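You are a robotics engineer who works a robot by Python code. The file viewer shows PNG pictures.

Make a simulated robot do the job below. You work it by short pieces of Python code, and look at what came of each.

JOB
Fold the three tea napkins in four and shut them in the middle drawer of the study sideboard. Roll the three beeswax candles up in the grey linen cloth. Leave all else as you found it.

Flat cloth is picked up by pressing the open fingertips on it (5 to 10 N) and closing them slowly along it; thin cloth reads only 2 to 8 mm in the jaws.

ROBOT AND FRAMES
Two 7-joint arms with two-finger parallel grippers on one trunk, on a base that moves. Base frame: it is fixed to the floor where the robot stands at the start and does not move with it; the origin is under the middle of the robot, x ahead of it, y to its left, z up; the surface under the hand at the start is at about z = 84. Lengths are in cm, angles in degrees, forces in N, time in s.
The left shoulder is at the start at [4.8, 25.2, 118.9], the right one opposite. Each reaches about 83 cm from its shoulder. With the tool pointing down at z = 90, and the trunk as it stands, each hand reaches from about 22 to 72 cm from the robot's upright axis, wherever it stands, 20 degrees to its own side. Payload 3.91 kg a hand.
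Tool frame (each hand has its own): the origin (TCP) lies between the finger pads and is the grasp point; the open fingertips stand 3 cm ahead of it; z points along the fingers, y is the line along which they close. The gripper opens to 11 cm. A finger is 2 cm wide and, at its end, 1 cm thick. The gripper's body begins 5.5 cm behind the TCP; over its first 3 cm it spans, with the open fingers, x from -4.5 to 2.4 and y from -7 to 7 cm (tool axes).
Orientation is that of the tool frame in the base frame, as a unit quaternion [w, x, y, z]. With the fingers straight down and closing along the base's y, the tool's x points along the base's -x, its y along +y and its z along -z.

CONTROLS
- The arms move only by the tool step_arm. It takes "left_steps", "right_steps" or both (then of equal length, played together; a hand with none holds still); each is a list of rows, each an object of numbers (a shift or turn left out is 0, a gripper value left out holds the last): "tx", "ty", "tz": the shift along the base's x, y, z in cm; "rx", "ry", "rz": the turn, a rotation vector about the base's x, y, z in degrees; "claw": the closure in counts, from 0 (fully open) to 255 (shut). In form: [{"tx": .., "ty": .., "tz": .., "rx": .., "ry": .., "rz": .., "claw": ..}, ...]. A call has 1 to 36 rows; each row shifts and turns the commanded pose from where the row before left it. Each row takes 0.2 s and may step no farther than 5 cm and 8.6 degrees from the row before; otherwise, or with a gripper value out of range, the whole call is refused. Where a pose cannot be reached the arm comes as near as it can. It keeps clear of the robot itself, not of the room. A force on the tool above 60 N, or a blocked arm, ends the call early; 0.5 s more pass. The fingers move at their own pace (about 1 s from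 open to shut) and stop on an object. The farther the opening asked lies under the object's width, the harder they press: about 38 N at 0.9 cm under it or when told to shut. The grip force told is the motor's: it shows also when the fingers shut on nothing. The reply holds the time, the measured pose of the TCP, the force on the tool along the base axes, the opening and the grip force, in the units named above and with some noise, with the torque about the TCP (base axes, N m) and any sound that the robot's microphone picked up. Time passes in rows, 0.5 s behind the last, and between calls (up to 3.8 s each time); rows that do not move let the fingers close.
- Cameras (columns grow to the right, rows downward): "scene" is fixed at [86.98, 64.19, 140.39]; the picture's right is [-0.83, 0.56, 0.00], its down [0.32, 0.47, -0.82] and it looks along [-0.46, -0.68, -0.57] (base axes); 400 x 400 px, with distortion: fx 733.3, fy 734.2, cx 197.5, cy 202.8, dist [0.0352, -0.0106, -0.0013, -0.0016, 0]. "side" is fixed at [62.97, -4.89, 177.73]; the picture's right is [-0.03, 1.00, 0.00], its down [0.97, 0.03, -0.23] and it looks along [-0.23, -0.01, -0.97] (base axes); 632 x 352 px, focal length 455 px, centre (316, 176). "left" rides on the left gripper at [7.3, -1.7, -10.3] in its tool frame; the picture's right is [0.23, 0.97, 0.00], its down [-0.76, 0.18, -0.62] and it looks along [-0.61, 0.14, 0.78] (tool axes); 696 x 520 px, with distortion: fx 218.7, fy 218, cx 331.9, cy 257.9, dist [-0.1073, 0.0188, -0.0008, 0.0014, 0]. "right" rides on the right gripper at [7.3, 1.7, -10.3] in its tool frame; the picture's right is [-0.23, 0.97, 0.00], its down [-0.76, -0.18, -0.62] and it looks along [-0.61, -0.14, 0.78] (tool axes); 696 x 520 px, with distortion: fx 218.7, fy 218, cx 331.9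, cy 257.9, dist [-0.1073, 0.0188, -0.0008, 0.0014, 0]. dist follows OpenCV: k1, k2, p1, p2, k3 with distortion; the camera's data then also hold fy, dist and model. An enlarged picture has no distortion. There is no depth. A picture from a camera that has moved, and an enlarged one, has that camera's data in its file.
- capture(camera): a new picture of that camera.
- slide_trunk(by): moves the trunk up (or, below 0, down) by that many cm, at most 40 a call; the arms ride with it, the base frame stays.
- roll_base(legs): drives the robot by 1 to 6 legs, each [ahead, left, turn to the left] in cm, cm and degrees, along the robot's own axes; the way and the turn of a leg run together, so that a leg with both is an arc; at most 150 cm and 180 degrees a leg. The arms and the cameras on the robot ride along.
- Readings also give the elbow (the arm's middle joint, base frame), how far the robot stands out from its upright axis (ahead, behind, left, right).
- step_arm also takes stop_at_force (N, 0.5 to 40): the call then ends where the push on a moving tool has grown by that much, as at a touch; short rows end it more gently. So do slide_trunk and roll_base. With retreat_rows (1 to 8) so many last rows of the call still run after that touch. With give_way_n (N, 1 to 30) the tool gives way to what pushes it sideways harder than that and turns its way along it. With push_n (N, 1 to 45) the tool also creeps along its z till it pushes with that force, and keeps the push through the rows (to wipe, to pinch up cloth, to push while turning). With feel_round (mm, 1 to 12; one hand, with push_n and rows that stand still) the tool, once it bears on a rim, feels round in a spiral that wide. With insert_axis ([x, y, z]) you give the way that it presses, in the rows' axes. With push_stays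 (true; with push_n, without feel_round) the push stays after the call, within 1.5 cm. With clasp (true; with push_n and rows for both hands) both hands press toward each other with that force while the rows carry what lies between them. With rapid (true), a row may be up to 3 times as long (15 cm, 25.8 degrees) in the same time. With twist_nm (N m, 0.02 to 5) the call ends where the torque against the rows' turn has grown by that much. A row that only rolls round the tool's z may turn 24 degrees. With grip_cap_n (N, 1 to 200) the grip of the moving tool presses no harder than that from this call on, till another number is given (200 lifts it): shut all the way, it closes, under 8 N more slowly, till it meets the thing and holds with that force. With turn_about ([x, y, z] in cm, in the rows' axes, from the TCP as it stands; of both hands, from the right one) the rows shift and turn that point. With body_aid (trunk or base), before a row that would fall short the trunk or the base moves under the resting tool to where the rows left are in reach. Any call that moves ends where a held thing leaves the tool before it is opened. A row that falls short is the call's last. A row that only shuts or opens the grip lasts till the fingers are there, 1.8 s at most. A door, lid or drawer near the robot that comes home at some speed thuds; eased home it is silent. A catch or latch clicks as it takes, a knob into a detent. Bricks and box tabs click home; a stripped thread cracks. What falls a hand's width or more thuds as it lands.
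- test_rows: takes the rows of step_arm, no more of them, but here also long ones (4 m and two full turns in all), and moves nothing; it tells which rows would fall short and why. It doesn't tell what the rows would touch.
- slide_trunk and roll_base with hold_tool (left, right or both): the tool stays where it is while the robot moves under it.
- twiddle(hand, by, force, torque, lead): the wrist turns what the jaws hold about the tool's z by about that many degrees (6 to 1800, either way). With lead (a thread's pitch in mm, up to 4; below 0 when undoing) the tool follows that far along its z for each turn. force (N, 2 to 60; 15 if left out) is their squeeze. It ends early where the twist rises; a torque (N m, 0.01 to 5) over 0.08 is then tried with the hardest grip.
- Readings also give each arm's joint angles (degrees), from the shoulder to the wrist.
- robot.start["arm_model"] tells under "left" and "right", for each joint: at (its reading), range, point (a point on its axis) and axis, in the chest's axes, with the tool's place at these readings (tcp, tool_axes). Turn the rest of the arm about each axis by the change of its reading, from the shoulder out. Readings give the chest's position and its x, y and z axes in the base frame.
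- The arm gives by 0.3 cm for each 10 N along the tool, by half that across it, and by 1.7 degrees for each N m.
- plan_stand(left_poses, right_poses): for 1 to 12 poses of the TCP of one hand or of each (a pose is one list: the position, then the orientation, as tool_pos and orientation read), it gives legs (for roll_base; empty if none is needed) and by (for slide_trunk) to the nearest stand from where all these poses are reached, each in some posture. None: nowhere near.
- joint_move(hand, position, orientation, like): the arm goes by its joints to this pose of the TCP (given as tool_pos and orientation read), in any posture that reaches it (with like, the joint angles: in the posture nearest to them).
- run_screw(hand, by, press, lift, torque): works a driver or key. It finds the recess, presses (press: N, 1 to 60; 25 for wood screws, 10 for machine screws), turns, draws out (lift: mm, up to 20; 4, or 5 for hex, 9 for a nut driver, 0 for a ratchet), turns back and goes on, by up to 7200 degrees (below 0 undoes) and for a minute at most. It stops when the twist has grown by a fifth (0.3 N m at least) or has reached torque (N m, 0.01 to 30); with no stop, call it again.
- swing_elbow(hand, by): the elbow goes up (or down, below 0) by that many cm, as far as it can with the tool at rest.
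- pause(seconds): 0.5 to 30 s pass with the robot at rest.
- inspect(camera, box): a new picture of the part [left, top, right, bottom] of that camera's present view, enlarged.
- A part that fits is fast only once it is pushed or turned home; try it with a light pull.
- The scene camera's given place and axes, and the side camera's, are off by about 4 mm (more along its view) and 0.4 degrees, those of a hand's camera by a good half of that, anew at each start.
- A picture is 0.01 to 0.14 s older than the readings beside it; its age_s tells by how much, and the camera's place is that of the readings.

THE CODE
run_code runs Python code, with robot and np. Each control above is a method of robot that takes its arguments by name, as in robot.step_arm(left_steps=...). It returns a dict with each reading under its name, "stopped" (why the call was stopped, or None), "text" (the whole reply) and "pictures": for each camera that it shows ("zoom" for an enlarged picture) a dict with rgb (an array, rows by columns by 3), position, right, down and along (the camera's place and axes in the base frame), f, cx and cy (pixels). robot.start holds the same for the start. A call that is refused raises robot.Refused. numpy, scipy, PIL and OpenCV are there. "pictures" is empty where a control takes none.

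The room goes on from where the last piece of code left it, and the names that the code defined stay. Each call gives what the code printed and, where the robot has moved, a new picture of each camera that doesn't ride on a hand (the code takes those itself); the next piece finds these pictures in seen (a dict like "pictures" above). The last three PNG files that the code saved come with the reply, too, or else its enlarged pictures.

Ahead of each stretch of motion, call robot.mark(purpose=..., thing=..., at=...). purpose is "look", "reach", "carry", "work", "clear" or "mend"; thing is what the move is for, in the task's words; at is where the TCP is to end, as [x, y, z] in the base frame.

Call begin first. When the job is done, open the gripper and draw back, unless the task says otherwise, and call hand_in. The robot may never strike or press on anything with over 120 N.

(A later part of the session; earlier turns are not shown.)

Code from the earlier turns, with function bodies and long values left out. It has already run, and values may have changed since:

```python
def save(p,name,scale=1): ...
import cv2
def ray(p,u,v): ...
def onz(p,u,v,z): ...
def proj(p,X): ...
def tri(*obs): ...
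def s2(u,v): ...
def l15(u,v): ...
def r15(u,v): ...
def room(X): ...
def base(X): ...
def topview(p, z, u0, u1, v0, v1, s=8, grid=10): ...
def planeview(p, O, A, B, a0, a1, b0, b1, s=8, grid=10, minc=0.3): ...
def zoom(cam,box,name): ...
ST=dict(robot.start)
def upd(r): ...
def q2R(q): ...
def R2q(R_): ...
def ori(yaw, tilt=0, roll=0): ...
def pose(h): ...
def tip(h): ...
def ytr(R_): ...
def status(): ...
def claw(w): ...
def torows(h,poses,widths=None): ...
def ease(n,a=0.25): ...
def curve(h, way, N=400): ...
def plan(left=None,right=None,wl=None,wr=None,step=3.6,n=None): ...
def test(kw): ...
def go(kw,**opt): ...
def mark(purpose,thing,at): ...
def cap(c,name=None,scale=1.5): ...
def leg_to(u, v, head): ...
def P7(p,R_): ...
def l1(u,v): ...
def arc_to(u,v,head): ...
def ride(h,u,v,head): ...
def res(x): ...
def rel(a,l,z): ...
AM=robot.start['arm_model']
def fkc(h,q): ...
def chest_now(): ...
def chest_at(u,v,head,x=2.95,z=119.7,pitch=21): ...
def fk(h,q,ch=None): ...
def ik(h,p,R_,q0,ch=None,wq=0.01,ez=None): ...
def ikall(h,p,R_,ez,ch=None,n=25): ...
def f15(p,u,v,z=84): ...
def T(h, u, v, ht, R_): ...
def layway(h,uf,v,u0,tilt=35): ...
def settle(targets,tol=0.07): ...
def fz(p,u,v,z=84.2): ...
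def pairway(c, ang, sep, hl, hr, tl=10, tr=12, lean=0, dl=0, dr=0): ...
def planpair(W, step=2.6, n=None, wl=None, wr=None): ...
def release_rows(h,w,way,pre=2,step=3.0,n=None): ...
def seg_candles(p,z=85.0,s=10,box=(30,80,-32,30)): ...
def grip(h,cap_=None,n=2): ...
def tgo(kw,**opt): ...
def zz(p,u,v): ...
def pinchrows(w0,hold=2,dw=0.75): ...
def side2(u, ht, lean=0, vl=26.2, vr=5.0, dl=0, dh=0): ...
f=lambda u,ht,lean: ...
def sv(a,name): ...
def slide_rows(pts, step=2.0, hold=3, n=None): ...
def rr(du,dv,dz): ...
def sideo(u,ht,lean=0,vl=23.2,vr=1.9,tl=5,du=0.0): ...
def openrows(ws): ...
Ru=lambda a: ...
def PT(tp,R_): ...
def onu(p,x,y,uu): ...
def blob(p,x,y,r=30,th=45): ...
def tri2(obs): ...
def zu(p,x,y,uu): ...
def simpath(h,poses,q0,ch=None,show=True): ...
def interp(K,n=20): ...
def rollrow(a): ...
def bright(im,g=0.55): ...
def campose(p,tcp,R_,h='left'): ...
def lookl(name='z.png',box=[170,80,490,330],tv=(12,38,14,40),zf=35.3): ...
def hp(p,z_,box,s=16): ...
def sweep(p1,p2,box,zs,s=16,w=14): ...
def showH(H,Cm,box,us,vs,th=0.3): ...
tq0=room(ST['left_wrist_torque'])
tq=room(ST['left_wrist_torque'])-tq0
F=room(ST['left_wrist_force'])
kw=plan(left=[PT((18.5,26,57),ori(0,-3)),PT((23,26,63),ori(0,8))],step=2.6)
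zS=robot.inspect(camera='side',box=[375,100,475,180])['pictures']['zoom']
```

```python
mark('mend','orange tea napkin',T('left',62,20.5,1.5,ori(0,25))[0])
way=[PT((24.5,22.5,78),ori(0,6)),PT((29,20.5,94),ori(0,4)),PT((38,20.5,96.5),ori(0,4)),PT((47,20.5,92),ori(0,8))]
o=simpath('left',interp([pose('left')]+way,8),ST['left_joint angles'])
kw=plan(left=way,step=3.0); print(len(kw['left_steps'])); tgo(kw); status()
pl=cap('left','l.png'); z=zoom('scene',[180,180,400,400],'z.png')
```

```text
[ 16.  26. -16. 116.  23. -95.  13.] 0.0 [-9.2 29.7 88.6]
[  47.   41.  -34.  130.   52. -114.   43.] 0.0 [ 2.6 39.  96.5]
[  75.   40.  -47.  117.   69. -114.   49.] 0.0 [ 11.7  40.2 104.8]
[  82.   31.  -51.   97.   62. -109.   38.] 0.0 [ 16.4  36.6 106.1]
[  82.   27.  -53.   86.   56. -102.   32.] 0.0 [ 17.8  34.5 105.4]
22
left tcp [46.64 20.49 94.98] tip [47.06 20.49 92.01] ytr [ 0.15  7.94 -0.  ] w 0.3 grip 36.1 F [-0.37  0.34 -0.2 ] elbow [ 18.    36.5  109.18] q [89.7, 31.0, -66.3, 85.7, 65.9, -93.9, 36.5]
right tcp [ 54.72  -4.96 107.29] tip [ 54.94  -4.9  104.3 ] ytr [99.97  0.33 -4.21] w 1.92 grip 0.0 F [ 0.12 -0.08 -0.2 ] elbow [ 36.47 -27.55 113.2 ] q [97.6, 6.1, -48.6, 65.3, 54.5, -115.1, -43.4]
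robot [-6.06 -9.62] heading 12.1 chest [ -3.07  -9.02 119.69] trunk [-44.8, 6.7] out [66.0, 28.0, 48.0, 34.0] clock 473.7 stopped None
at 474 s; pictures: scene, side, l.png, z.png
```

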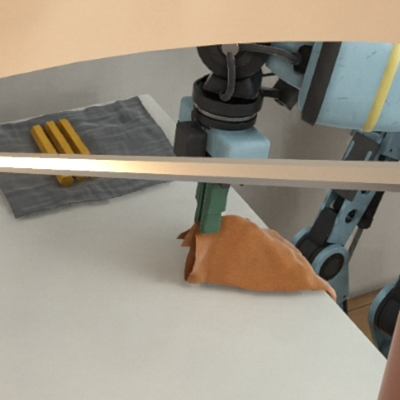

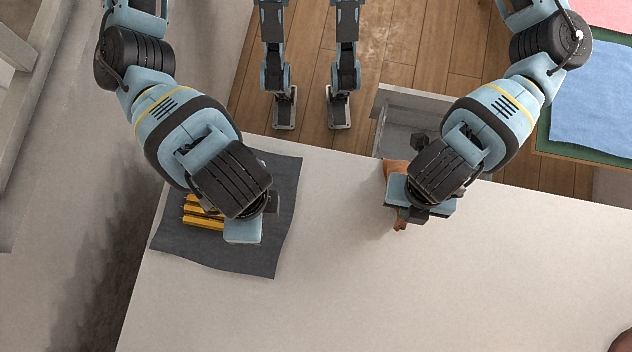

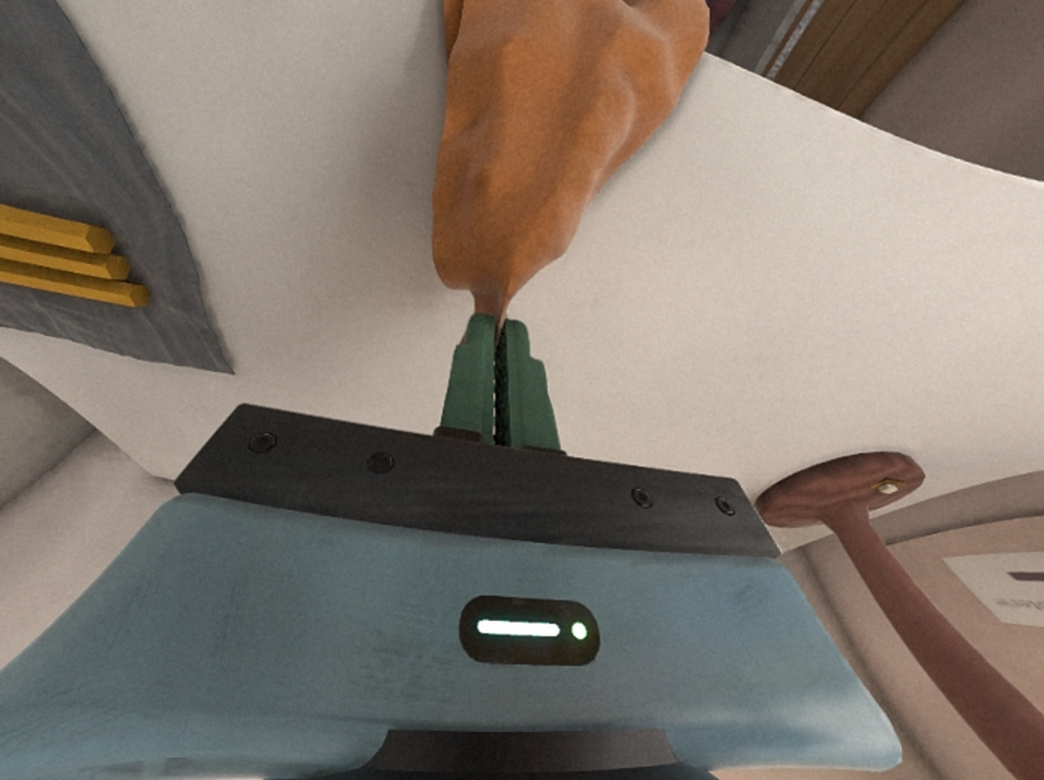

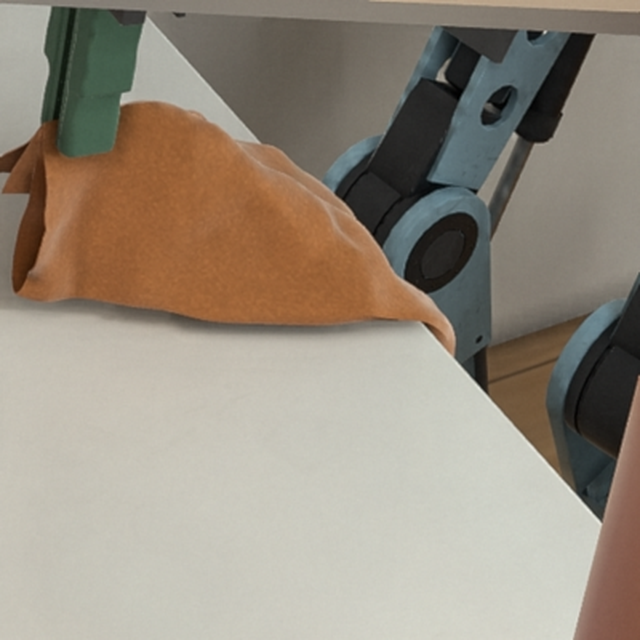

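```python
status()
way=[PT((54,21.5,91.3),ori(0,13)),PT((60,22,90),ori(0,23)),PT((61.7,20.3,87.5),ori(0,25)),PT((62.3,17.8,85.4),ori(0,25))]
kw=plan(left=way,step=2.2); print(len(kw['left_steps'])); tgo(kw); status(); tq0=room(ST['left_wrist_torque'])
pl=cap('left','l.png'); z=zoom('scene',[60,190,340,400],'z.png'); z2=zoom('side',[340,150,490,330],'z2.png')
```

```text
left tcp [46.64 20.49 94.98] tip [47.06 20.49 92.01] ytr [ 0.15  7.94 -0.  ] w 0.3 grip 36.1 F [-0.37  0.34 -0.2 ] elbow [ 18.    36.5  109.18] q [89.7, 31.0, -66.3, 85.7, 65.9, -93.9, 36.5]
right tcp [ 54.72  -4.96 107.29] tip [ 54.94  -4.9  104.3 ] ytr [99.97  0.33 -4.21] w 1.92 grip 0.0 F [ 0.12 -0.08 -0.2 ] elbow [ 36.47 -27.55 113.2 ] q [97.6, 6.1, -48.6, 65.3, 54.5, -115.1, -43.4]
robot [-6.06 -9.62] heading 12.1 chest [ -3.07  -9.02 119.69] trunk [-44.8, 6.7] out [66.0, 28.0, 48.0, 34.0] clock 473.7 stopped None
12
left tcp [60.97 17.81 88.07] tip [62.25 17.82 85.36] ytr [-0.5  25.25  0.36] w 0.3 grip 36.2 F [-0.16 -0.23 -0.1 ] elbow [ 23.3   26.15 107.82] q [89.6, 10.9, -68.4, 47.4, 53.4, -64.4, 22.7]
right tcp [ 54.72  -4.96 107.29] tip [ 54.94  -4.9  104.3 ] ytr [99.97  0.33 -4.21] w 1.92 grip 0.0 F [ 0.08  0.12 -0.2 ] elbow [ 36.47 -27.55 113.2 ] q [97.6, 6.1, -48.6, 65.3, 54.5, -115.2, -43.3]
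robot [-6.06 -9.62] heading 12.1 chest [ -3.05  -9.02 119.65] trunk [-44.8, 6.7] out [74.0, 28.0, 37.0, 34.0] clock 476.4 stopped None
at 476 s; pictures: scene, side, l.png, z.png, z2.png
```

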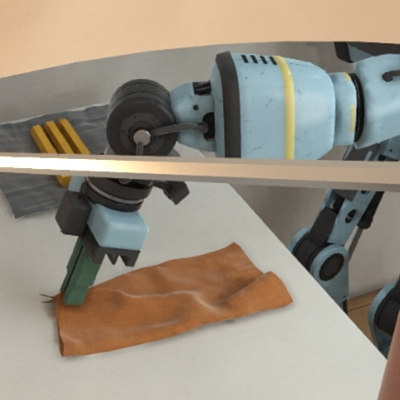

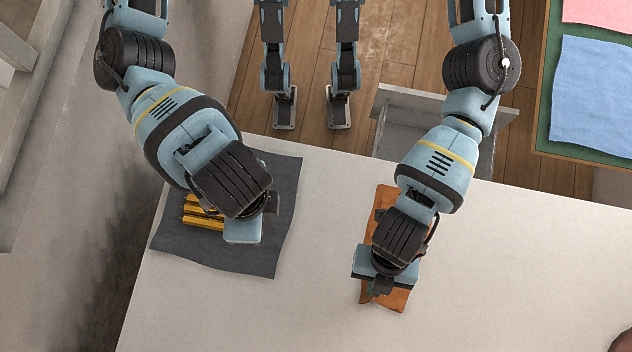

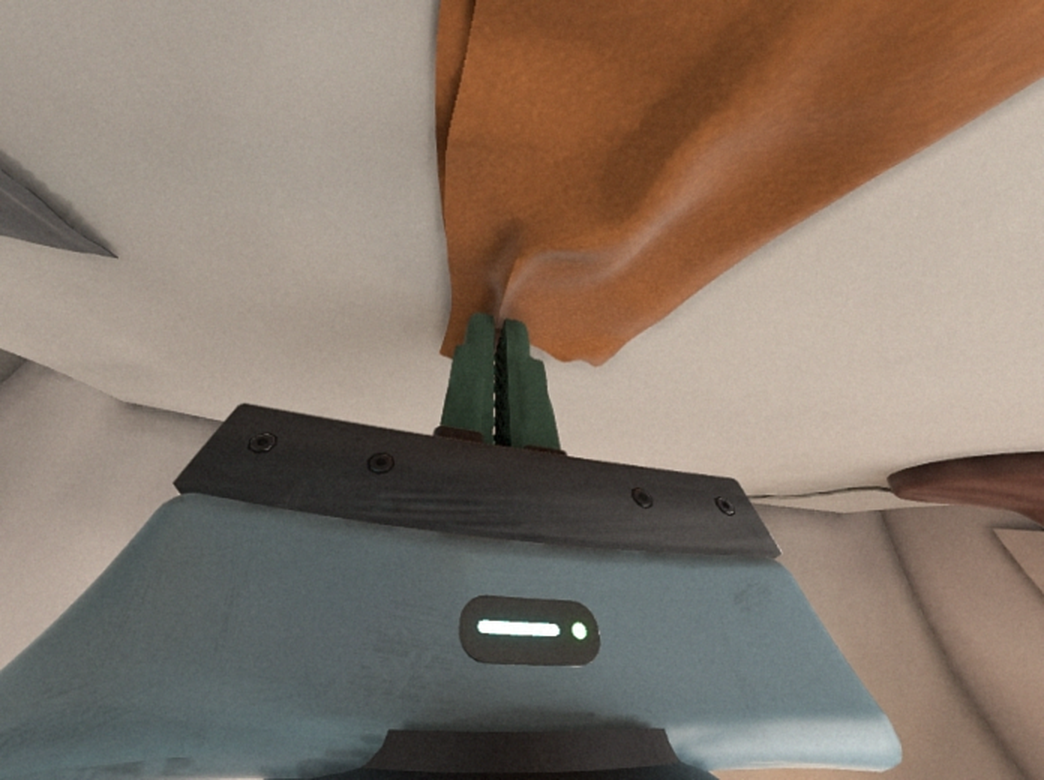

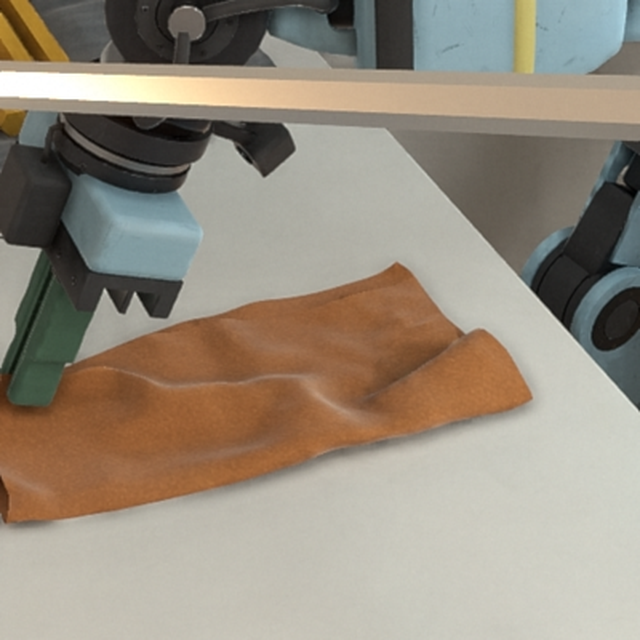

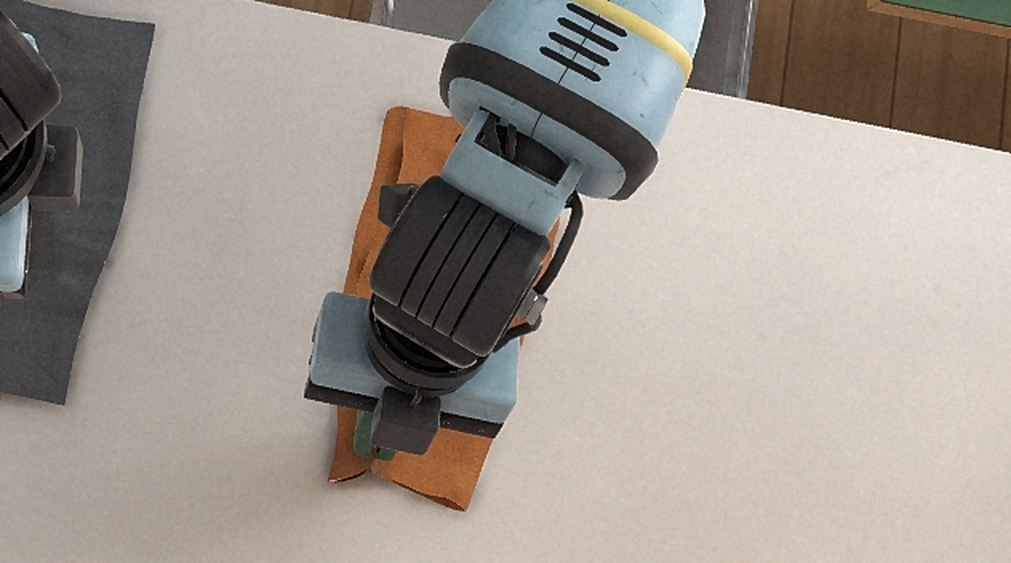

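```python
status()
ps=cap('side','side.png',1.5)
pl=cap('left','left.png',1.5)
pc=cap('scene','scene.png',2)
```

```text
left tcp [60.97 17.81 88.07] tip [62.25 17.82 85.36] ytr [-0.5  25.25  0.36] w 0.3 grip 36.2 F [-0.16 -0.23 -0.1 ] elbow [ 23.3   26.15 107.82] q [89.6, 10.9, -68.4, 47.4, 53.4, -64.4, 22.7]
right tcp [ 54.72  -4.96 107.29] tip [ 54.94  -4.9  104.3 ] ytr [99.97  0.33 -4.21] w 1.92 grip 0.0 F [ 0.08  0.12 -0.2 ] elbow [ 36.47 -27.55 113.2 ] q [97.6, 6.1, -48.6, 65.3, 54.5, -115.2, -43.3]
robot [-6.06 -9.62] heading 12.1 chest [ -3.05  -9.02 119.65] trunk [-44.8, 6.7] out [74.0, 28.0, 37.0, 34.0] clock 476.4 stopped None
at 476 s; pictures: side.png, left.png, scene.png
```

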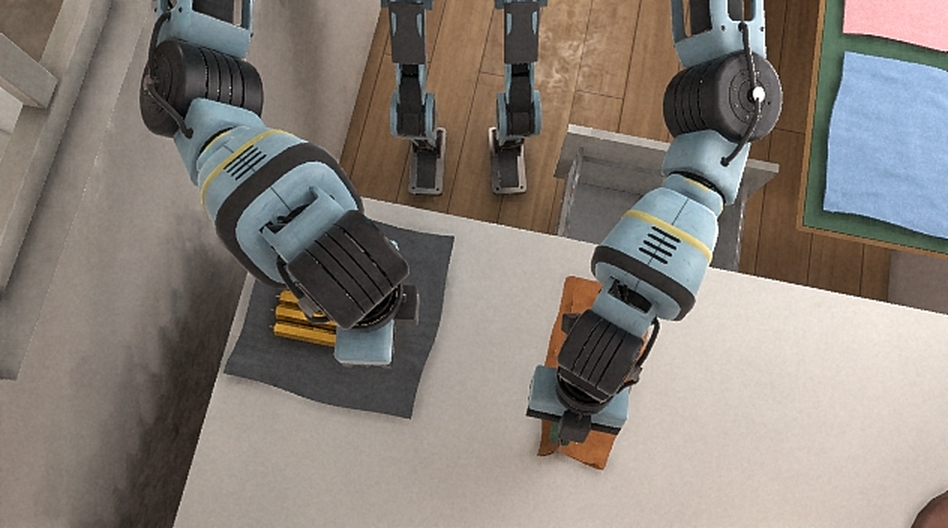

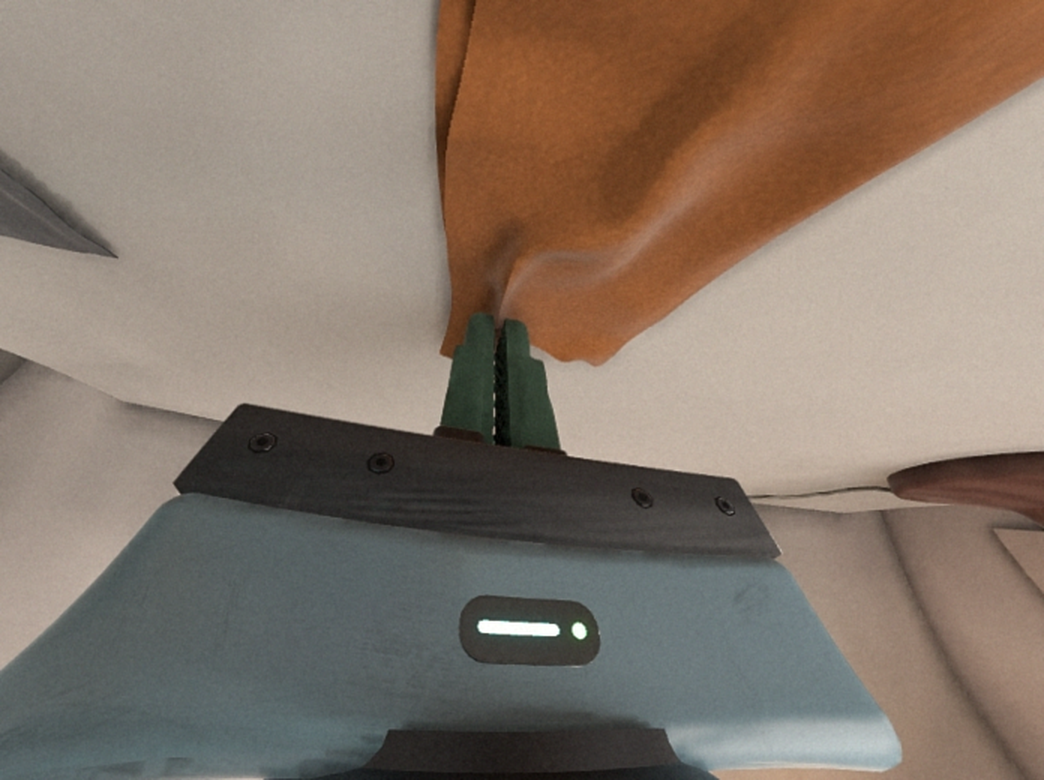

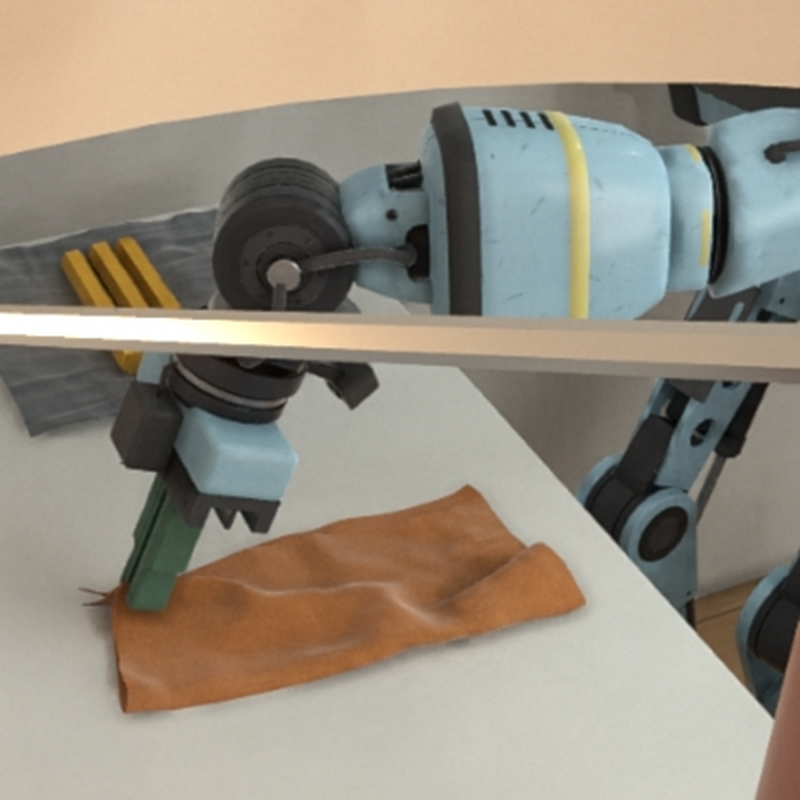

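```python
z=zoom('scene',[30,220,310,380],'z.png')
sv(topview(z,84.2,32,72,5,37,s=20,grid=5),'tv.png')
print(ST.keys())
```

```text
dict_keys(['stopped', 'text', 'clock', 'left_tool_pos', 'left_orientation', 'left_wrist_force', 'left_wrist_torque', 'left_width', 'left_grasp_force', 'left_joint angles', 'left_elbow', 'right_tool_pos', 'right_orientation', 'right_wrist_force', 'right_wrist_torque', 'right_width', 'right_grasp_force', 'right_joint angles', 'right_elbow', 'trunk travel left (down, up)', 'robot x, y, heading', 'stands out', 'chest position', 'chest axes', 'pictures', 'arm_model', "left joints allow a turn about the tool's z of", 'stops so far', 'stopped in leg 1', "right joints allow a turn about the tool's z of", 'left_mean force', 'right_mean force', 'right hand out of reach, approached as far as the arm can', 'the right forearm leant on something, up to 5 N', 'stopped in row 6 (left hand)'])
at 476 s; pictures: z.png, tv.png
```

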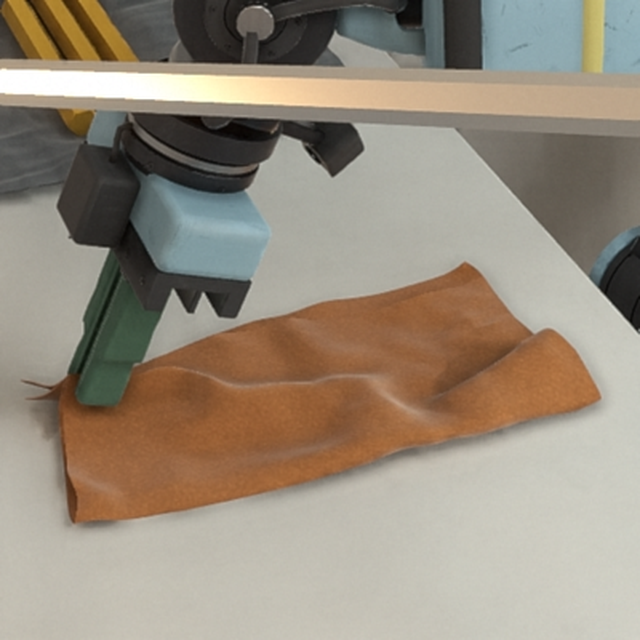

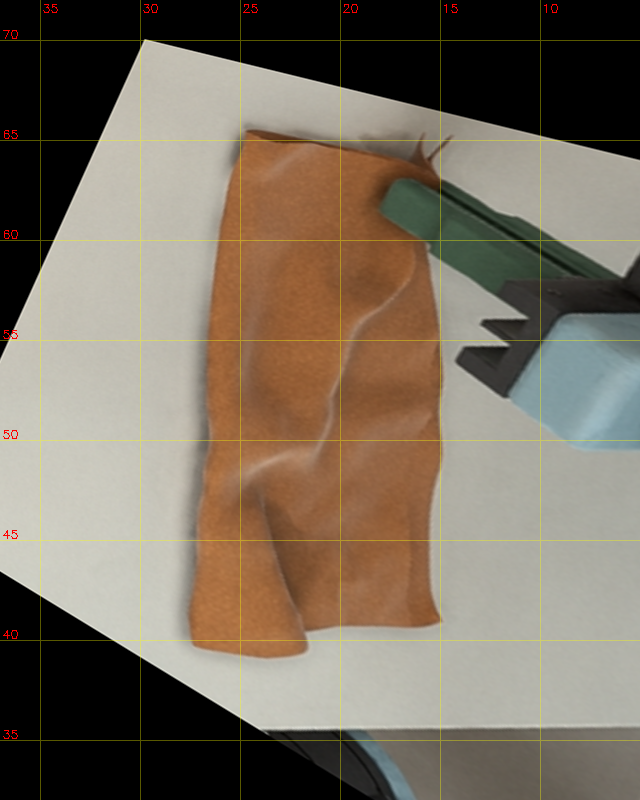

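```python
pr=cap('right','right.png',1.5)
px=proj(pr,base([[38,14,84],[38,28,84],[66,14,84],[66,28,84]])); print(px)
x0,y0=px.min(0)-15; x1,y1=px.max(0)+15
z2=zoom('right',[int(x0),int(y0),int(x1),int(y1)],'z.png')
z3=zoom('scene',[190,270,300,350],'z3.png')
```

```text
[[432.94 254.24]
 [418.53 300.95]
 [289.68 254.29]
 [300.21 299.34]]
at 476 s; pictures: right.png, z.png, z3.png
```

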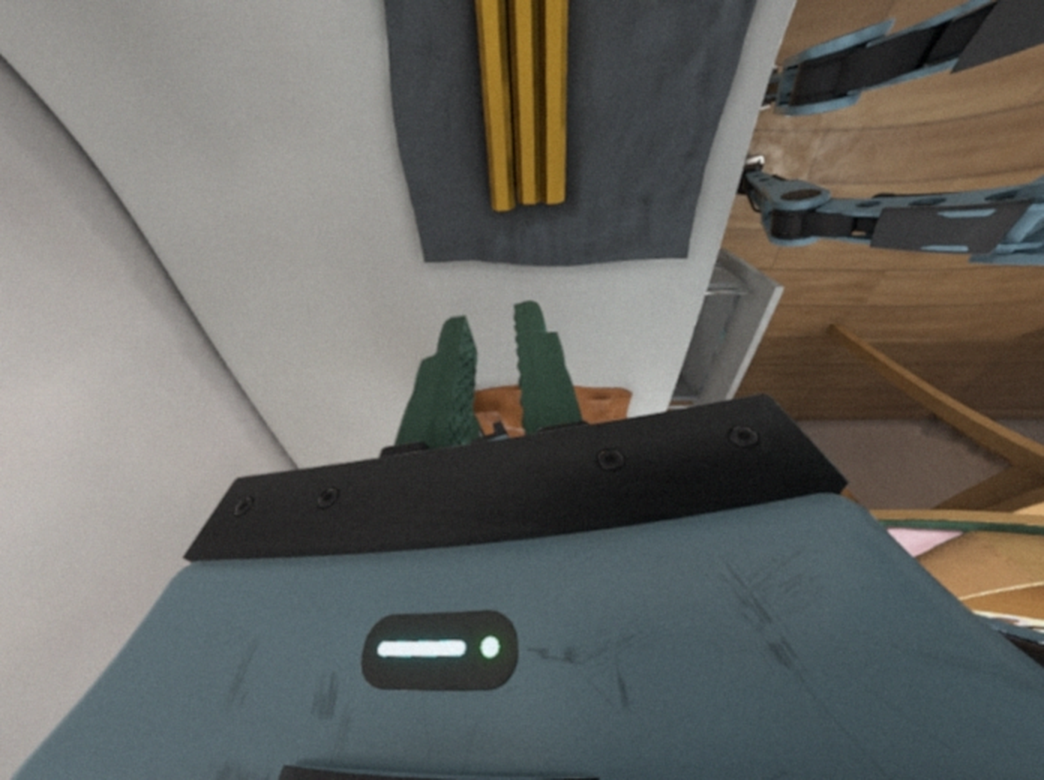

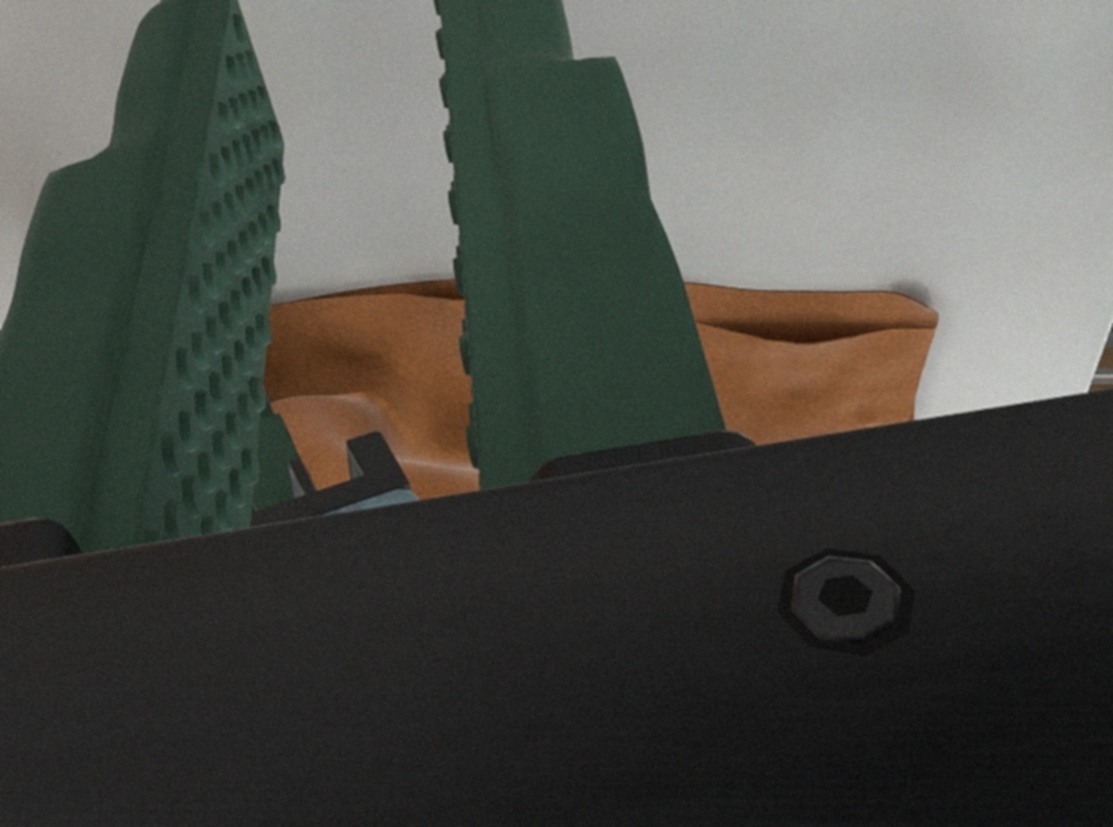

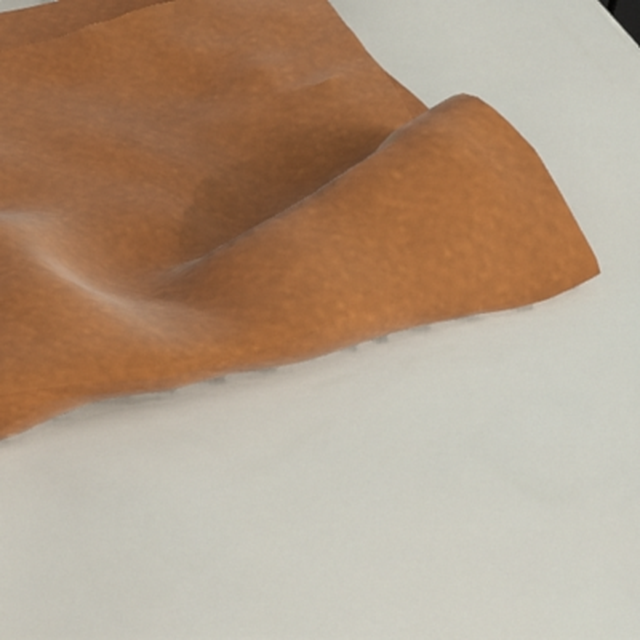

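```python
tq0=room(ST['left_wrist_torque']); print('tq0',tq0)
mark('clear','orange tea napkin',pose('left')[0]+[0,0,-1.4])
rows=[rr(0,0,-0.5),rr(0,0,-0.4)]+[dict(tx=0.) for _ in range(4)]+[dict(claw=claw(w)) for w in (1.3,2.0,2.7,3.4,4.1,4.7,4.7)]
r=upd(robot.step_arm(left_steps=rows,push_n=8))
status(); print(room(ST['left_wrist_torque'])-tq0)
pl=cap('left','left.png',1.5)
z=zoom('scene',[30,220,310,380],'z.png')
```

```text
tq0 [ 0.05 -0.04  0.  ]
left tcp [61.46 17.63 86.96] tip [62.76 17.63 84.26] ytr [-0.44 25.75  0.04] w 4.66 grip 0.1 F [-1.07 -1.41  9.7 ] elbow [ 23.48  25.09 107.51] q [89.0, 9.0, -68.0, 43.2, 53.2, -61.9, 20.8]
right tcp [ 54.65  -4.99 107.34] tip [ 54.86  -4.93 104.35] ytr [99.97  0.33 -4.21] w 1.92 grip 0.0 F [0.1  0.02 0.  ] elbow [ 36.47 -27.55 113.2 ] q [97.6, 6.1, -48.6, 65.3, 54.5, -115.1, -43.4]
robot [-6.06 -9.62] heading 12.1 chest [ -3.15  -9.06 119.68] trunk [-44.8, 6.7] out [74.0, 28.0, 36.0, 34.0] clock 480.4 stopped None
[0.11 0.06 0.01]
at 480 s; pictures: scene, side, left.png, z.png
```

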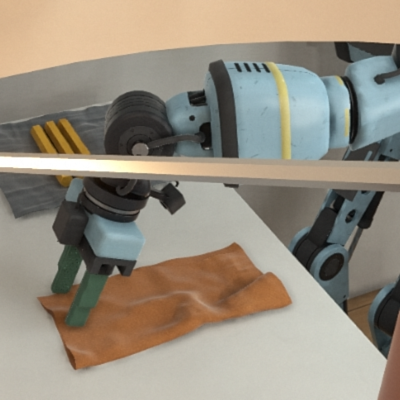

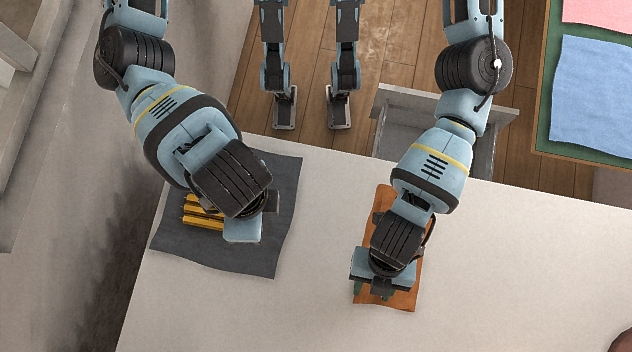

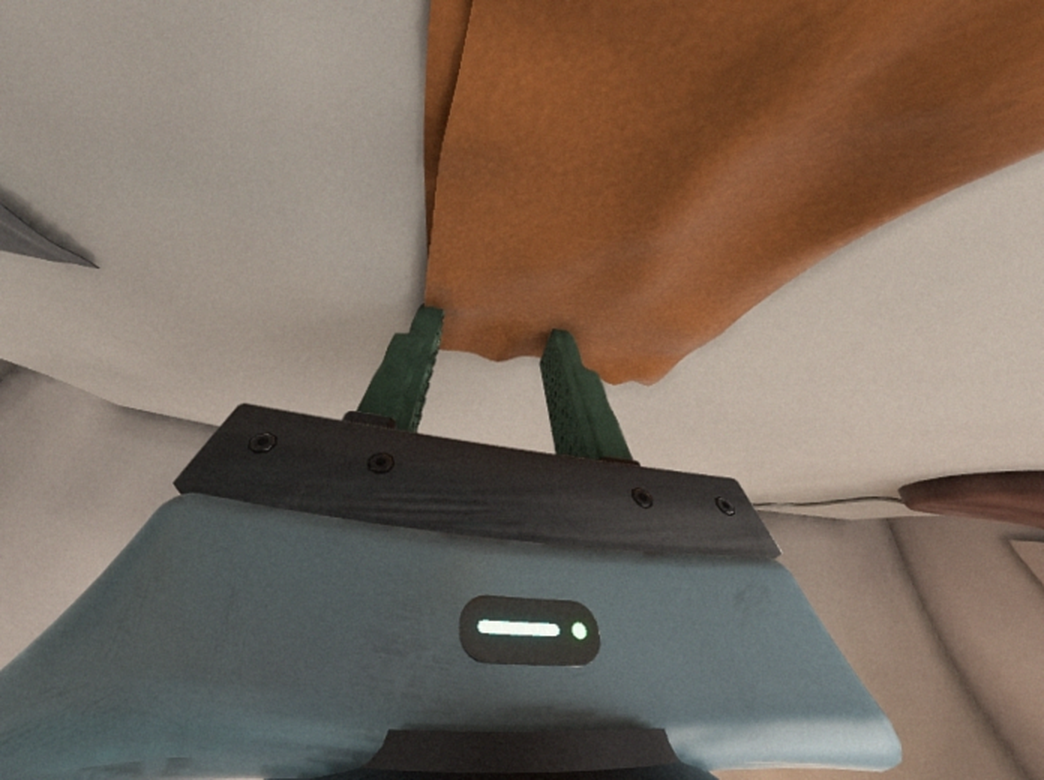

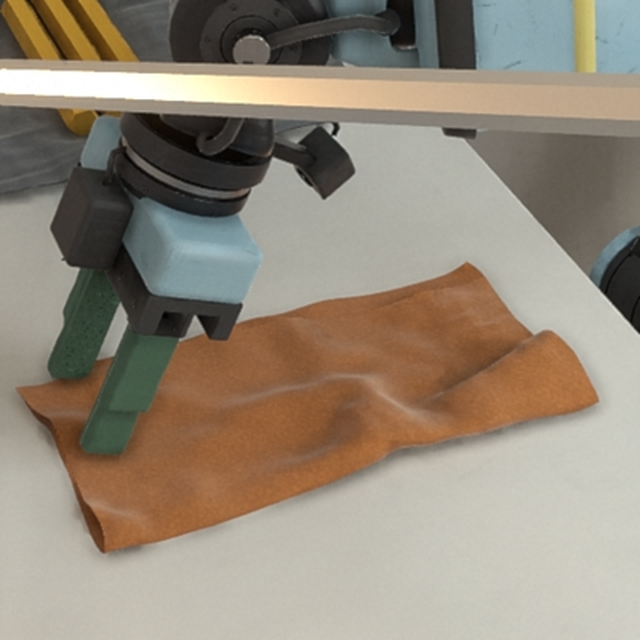

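```python
sv(topview(z,84.2,32,72,5,37,s=20,grid=5),'tv.png')
q=ST['left_joint angles']
way=[T('left',58,18.5,3.5,ori(0,20)),T('left',47,21.5,3.5,ori(0,5)),T('left',42.5,22.4,1.6,Ru(0.7)*ori(0,0))]
o=simpath('left',interp([pose('left')]+way,10),q)
way2=[T('left',44,22.2,3.5,ori(-15,0)),T('left',50,21.5,4,ori(-70,0)),T('left',52.5,21,1.6,ori(-90,0))]
o2=simpath('left',interp([way[-1]]+way2,10),o[-1][0])
print(AM['left']['range'])
```

```text
[ 90.  11. -70.  47.  55. -65.  23.] 0.0 [ 23.3  26.1 108.3]
[ 92.  18. -74.  59.  60. -71.  28.] 0.0 [ 22.2  29.7 109.3]
[ 93.  26. -78.  71.  67. -78.  33.] 0.0 [ 20.2  33.8 110.1]
[ 94.  32. -80.  81.  73. -85.  36.] 0.0 [ 18.   37.  110.7]
[ 93.  36. -81.  86.  74. -86.  37.] 0.0 [ 16.6  38.4 110.5]
[ 92.  36. -82.  86.  75. -87.  38.] 0.0 [ 16.5  38.4 110.1]
[ 93.  36. -82.  86.  75. -87.  33.] 0.0 [ 16.6  38.5 110.5]
[ 95.  35. -82.  84.  77. -87.  23.] 0.0 [ 17.3  37.9 111.2]
[101.  30. -90.  74.  83. -83. -10.] 0.0 [ 19.7  35.9 113.7]
[104.  23. -95.  62.  88. -80. -45.] 0.0 [ 22.   32.6 114.9]
[103.  18. -94.  53.  88. -80. -61.] 0.0 [ 23.1  30.3 114. ]
[102.  17. -95.  50.  88. -79. -68.] 0.0 [ 23.5  29.4 113.5]
[[-66.0, 170.0], [-23.0, 147.0], [-147.0, 147.0], [2.0, 144.0], [-164.0, 164.0], [-115.0, 115.0], [-172.0, 172.0]]
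at 480 s; pictures: tv.png
```

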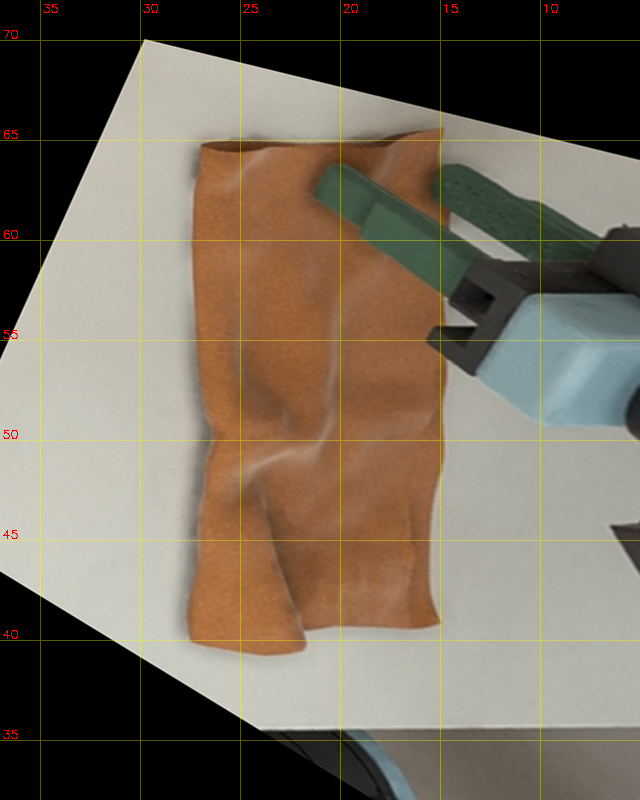

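```python
Rs_=Ru(0.7)*ori(0,0)
way=[T('left',61.5,17.8,2.6,ori(0,23)),T('left',55,19.5,4.0,ori(0,14)),T('left',45,21.9,3.8,Ru(0.5)*ori(0,2)),T('left',42.8,22.3,1.3,Rs_)]
mark('reach','orange tea napkin',way[-1][0])
kw=plan(left=way,step=3.2)
for i,rw in enumerate(kw['left_steps']):
    if i>=2: rw['claw']=claw(6.8)
tgo(kw)
tq0=room(ST['left_wrist_torque']); status()
pl=cap('left','left.png',1.5)
z=zoom('scene',[130,220,330,360],'z.png')
```

```text
left tcp [42.72 22.43 87.49] tip [42.69 22.47 84.49] ytr [ 0.29 -0.64  0.75] w 6.77 grip 0.1 F [0.28 0.15 0.1 ] elbow [ 15.9   36.92 105.7 ] q [82.0, 32.8, -66.7, 84.5, 65.2, -94.7, 33.9]
right tcp [ 54.75  -4.94 107.33] tip [ 54.96  -4.89 104.34] ytr [99.97  0.33 -4.21] w 1.92 grip 0.2 F [ 0.2   0.03 -0.2 ] elbow [ 36.47 -27.55 113.2 ] q [97.6, 6.1, -48.6, 65.3, 54.5, -115.1, -43.4]
robot [-6.06 -9.62] heading 12.1 chest [ -3.07  -9.   119.67] trunk [-44.7, 6.7] out [66.0, 28.0, 49.0, 34.0] clock 482.7 stopped None
at 483 s; pictures: scene, side, left.png, z.png
```

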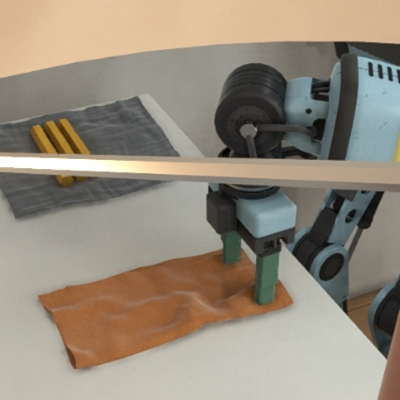

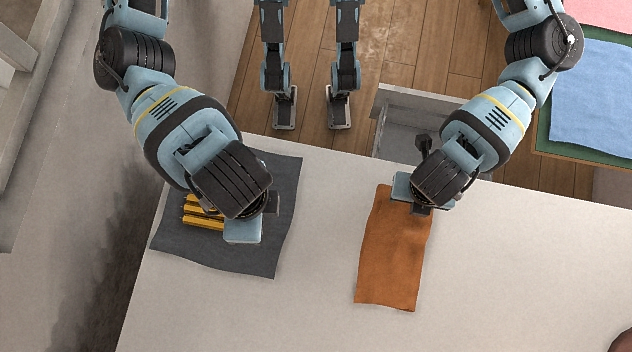

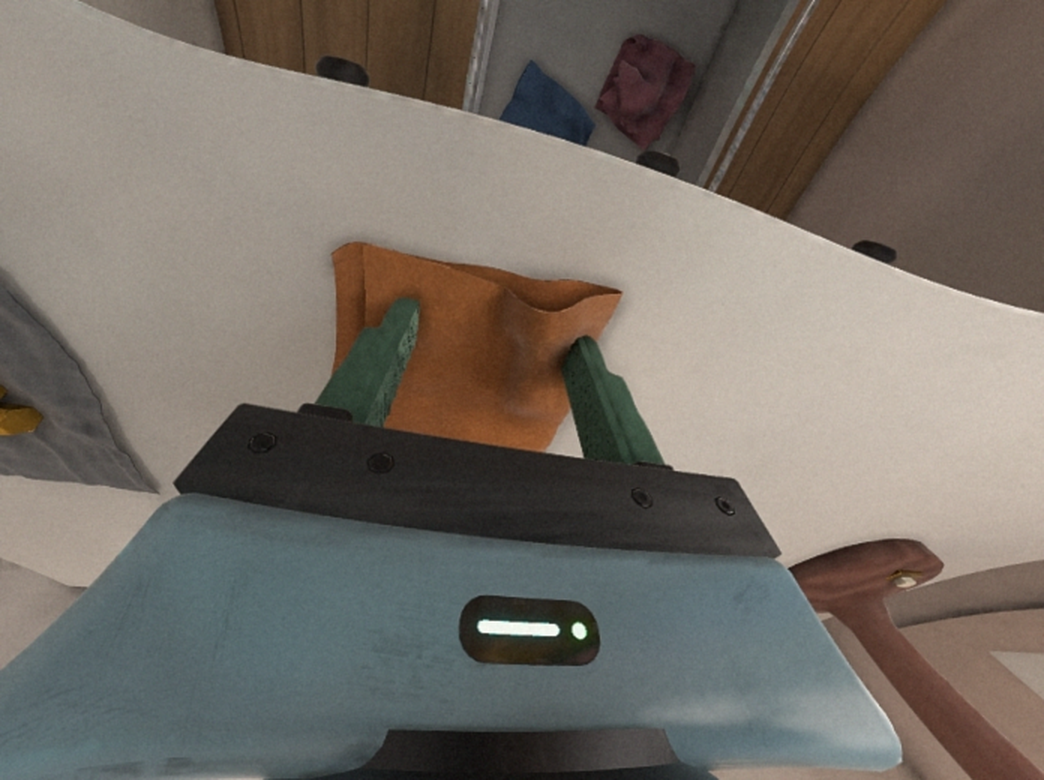

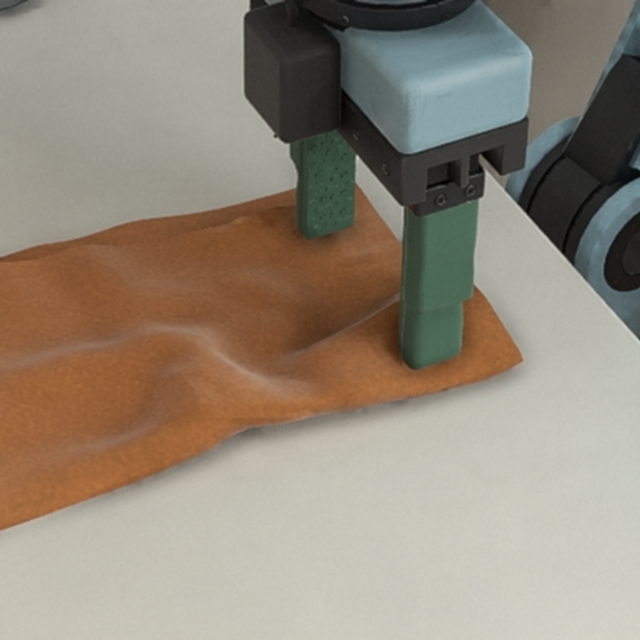

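```python
mark('work','orange tea napkin',pose('left')[0]+[0,0,-0.7])
rows=[dict(tx=0.) for _ in range(4)]+[dict(claw=claw(w)) for w in (7.3,7.8,8.3,8.6,8.6)]
r=upd(robot.step_arm(left_steps=rows,push_n=6))
status(); print(room(ST['left_wrist_torque'])-tq0)
pl=cap('left','left.png',1.5)
z=zoom('scene',[30,220,330,380],'z.png')
```

```text
left tcp [42.75 22.44 86.68] tip [42.74 22.47 83.68] ytr [ 0.29 -0.28  0.55] w 8.58 grip 0.1 F [-0.19  1.08  6.1 ] elbow [ 15.69  36.9  105.31] q [81.2, 32.7, -66.8, 84.0, 64.5, -93.6, 33.6]
right tcp [ 54.71  -4.95 107.32] tip [ 54.92  -4.89 104.33] ytr [99.97  0.33 -4.21] w 1.92 grip 0.2 F [ 0.12 -0.08  0.  ] elbow [ 36.47 -27.55 113.2 ] q [97.6, 6.1, -48.6, 65.3, 54.5, -115.1, -43.4]
robot [-6.06 -9.62] heading 12.1 chest [ -3.12  -9.01 119.67] trunk [-44.7, 6.7] out [66.0, 28.0, 49.0, 34.0] clock 485.0 stopped None
[-0.19  0.03 -0.02]
at 485 s; pictures: scene, side, left.png, z.png
```

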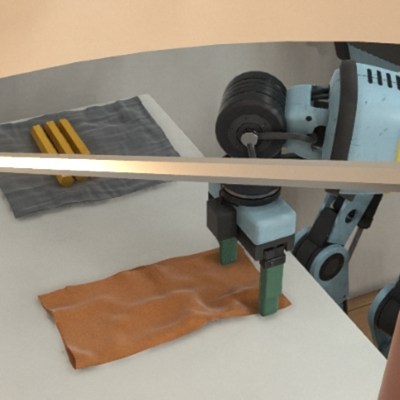

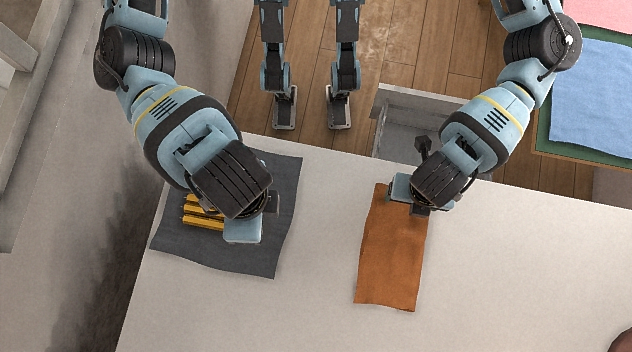

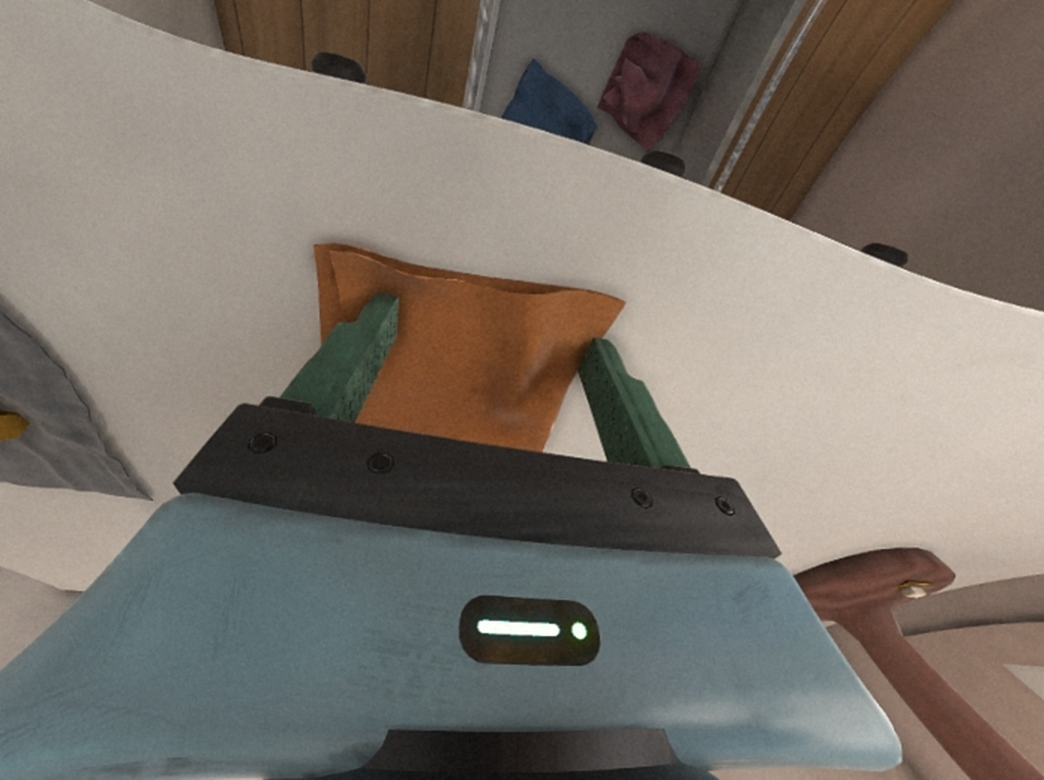

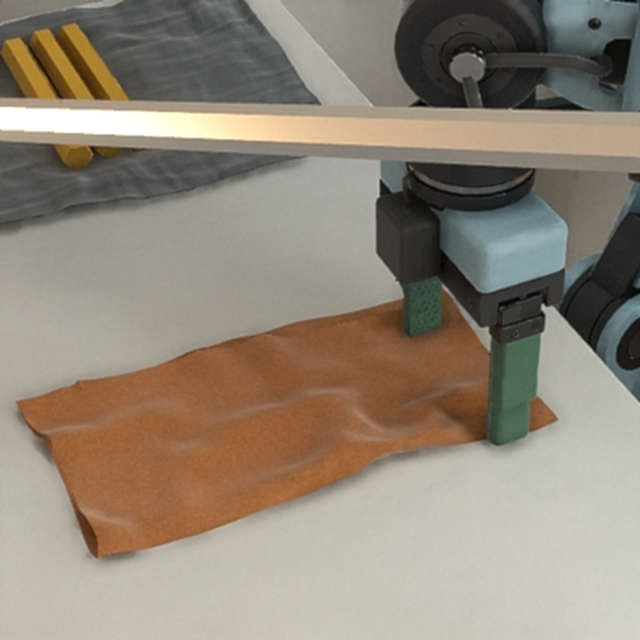

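```python
ps=cap('side'); a=topview(ps,84.2,32,72,5,37,s=16,grid=5); b=topview(z,84.2,32,72,5,37,s=16,grid=5); sv(np.hstack([a,b]),'tv.png')
way=[T('left',43.3,22.4,2.2,ori(-4,0)),T('left',47,21.9,3.6,ori(-45,0)),T('left',51.8,21.2,2.8,ori(-85,0)),T('left',52.5,21.1,1.4,ori(-90,0))]
mark('reach','orange tea napkin',way[-1][0])
kw=plan(left=way,step=3.8)
for i,rw in enumerate(kw['left_steps']):
    if i>=3: rw['claw']=claw(7.4)
print(len(kw['left_steps']))
tgo(kw)
tq0=room(ST['left_wrist_torque']); status()
pl=cap('left','left.png',1.5)
z=zoom('scene',[30,220,330,380],'z.png')
```

```text
18
left tcp [52.47 21.13 87.78] tip [52.47 21.14 84.78] ytr [-89.86  -0.16  -0.01] w 7.4 grip 0.1 F [0.32 0.46 0.2 ] elbow [ 22.8   29.03 109.59] q [93.1, 16.2, -74.7, 50.5, 70.3, -86.7, -69.5]
right tcp [ 54.74  -4.93 107.31] tip [ 54.95  -4.88 104.32] ytr [99.97  0.33 -4.21] w 1.92 grip 0.0 F [ 0.02 -0.1   0.  ] elbow [ 36.58 -27.55 113.09] q [97.7, 6.1, -48.5, 65.3, 54.5, -115.2, -43.3]
robot [-6.06 -9.62] heading 12.1 chest [ -3.06  -8.99 119.63] trunk [-44.8, 6.7] out [70.0, 28.0, 39.0, 34.0] clock 488.9 stopped None
at 489 s; pictures: scene, side, tv.png, left.png, z.png
```

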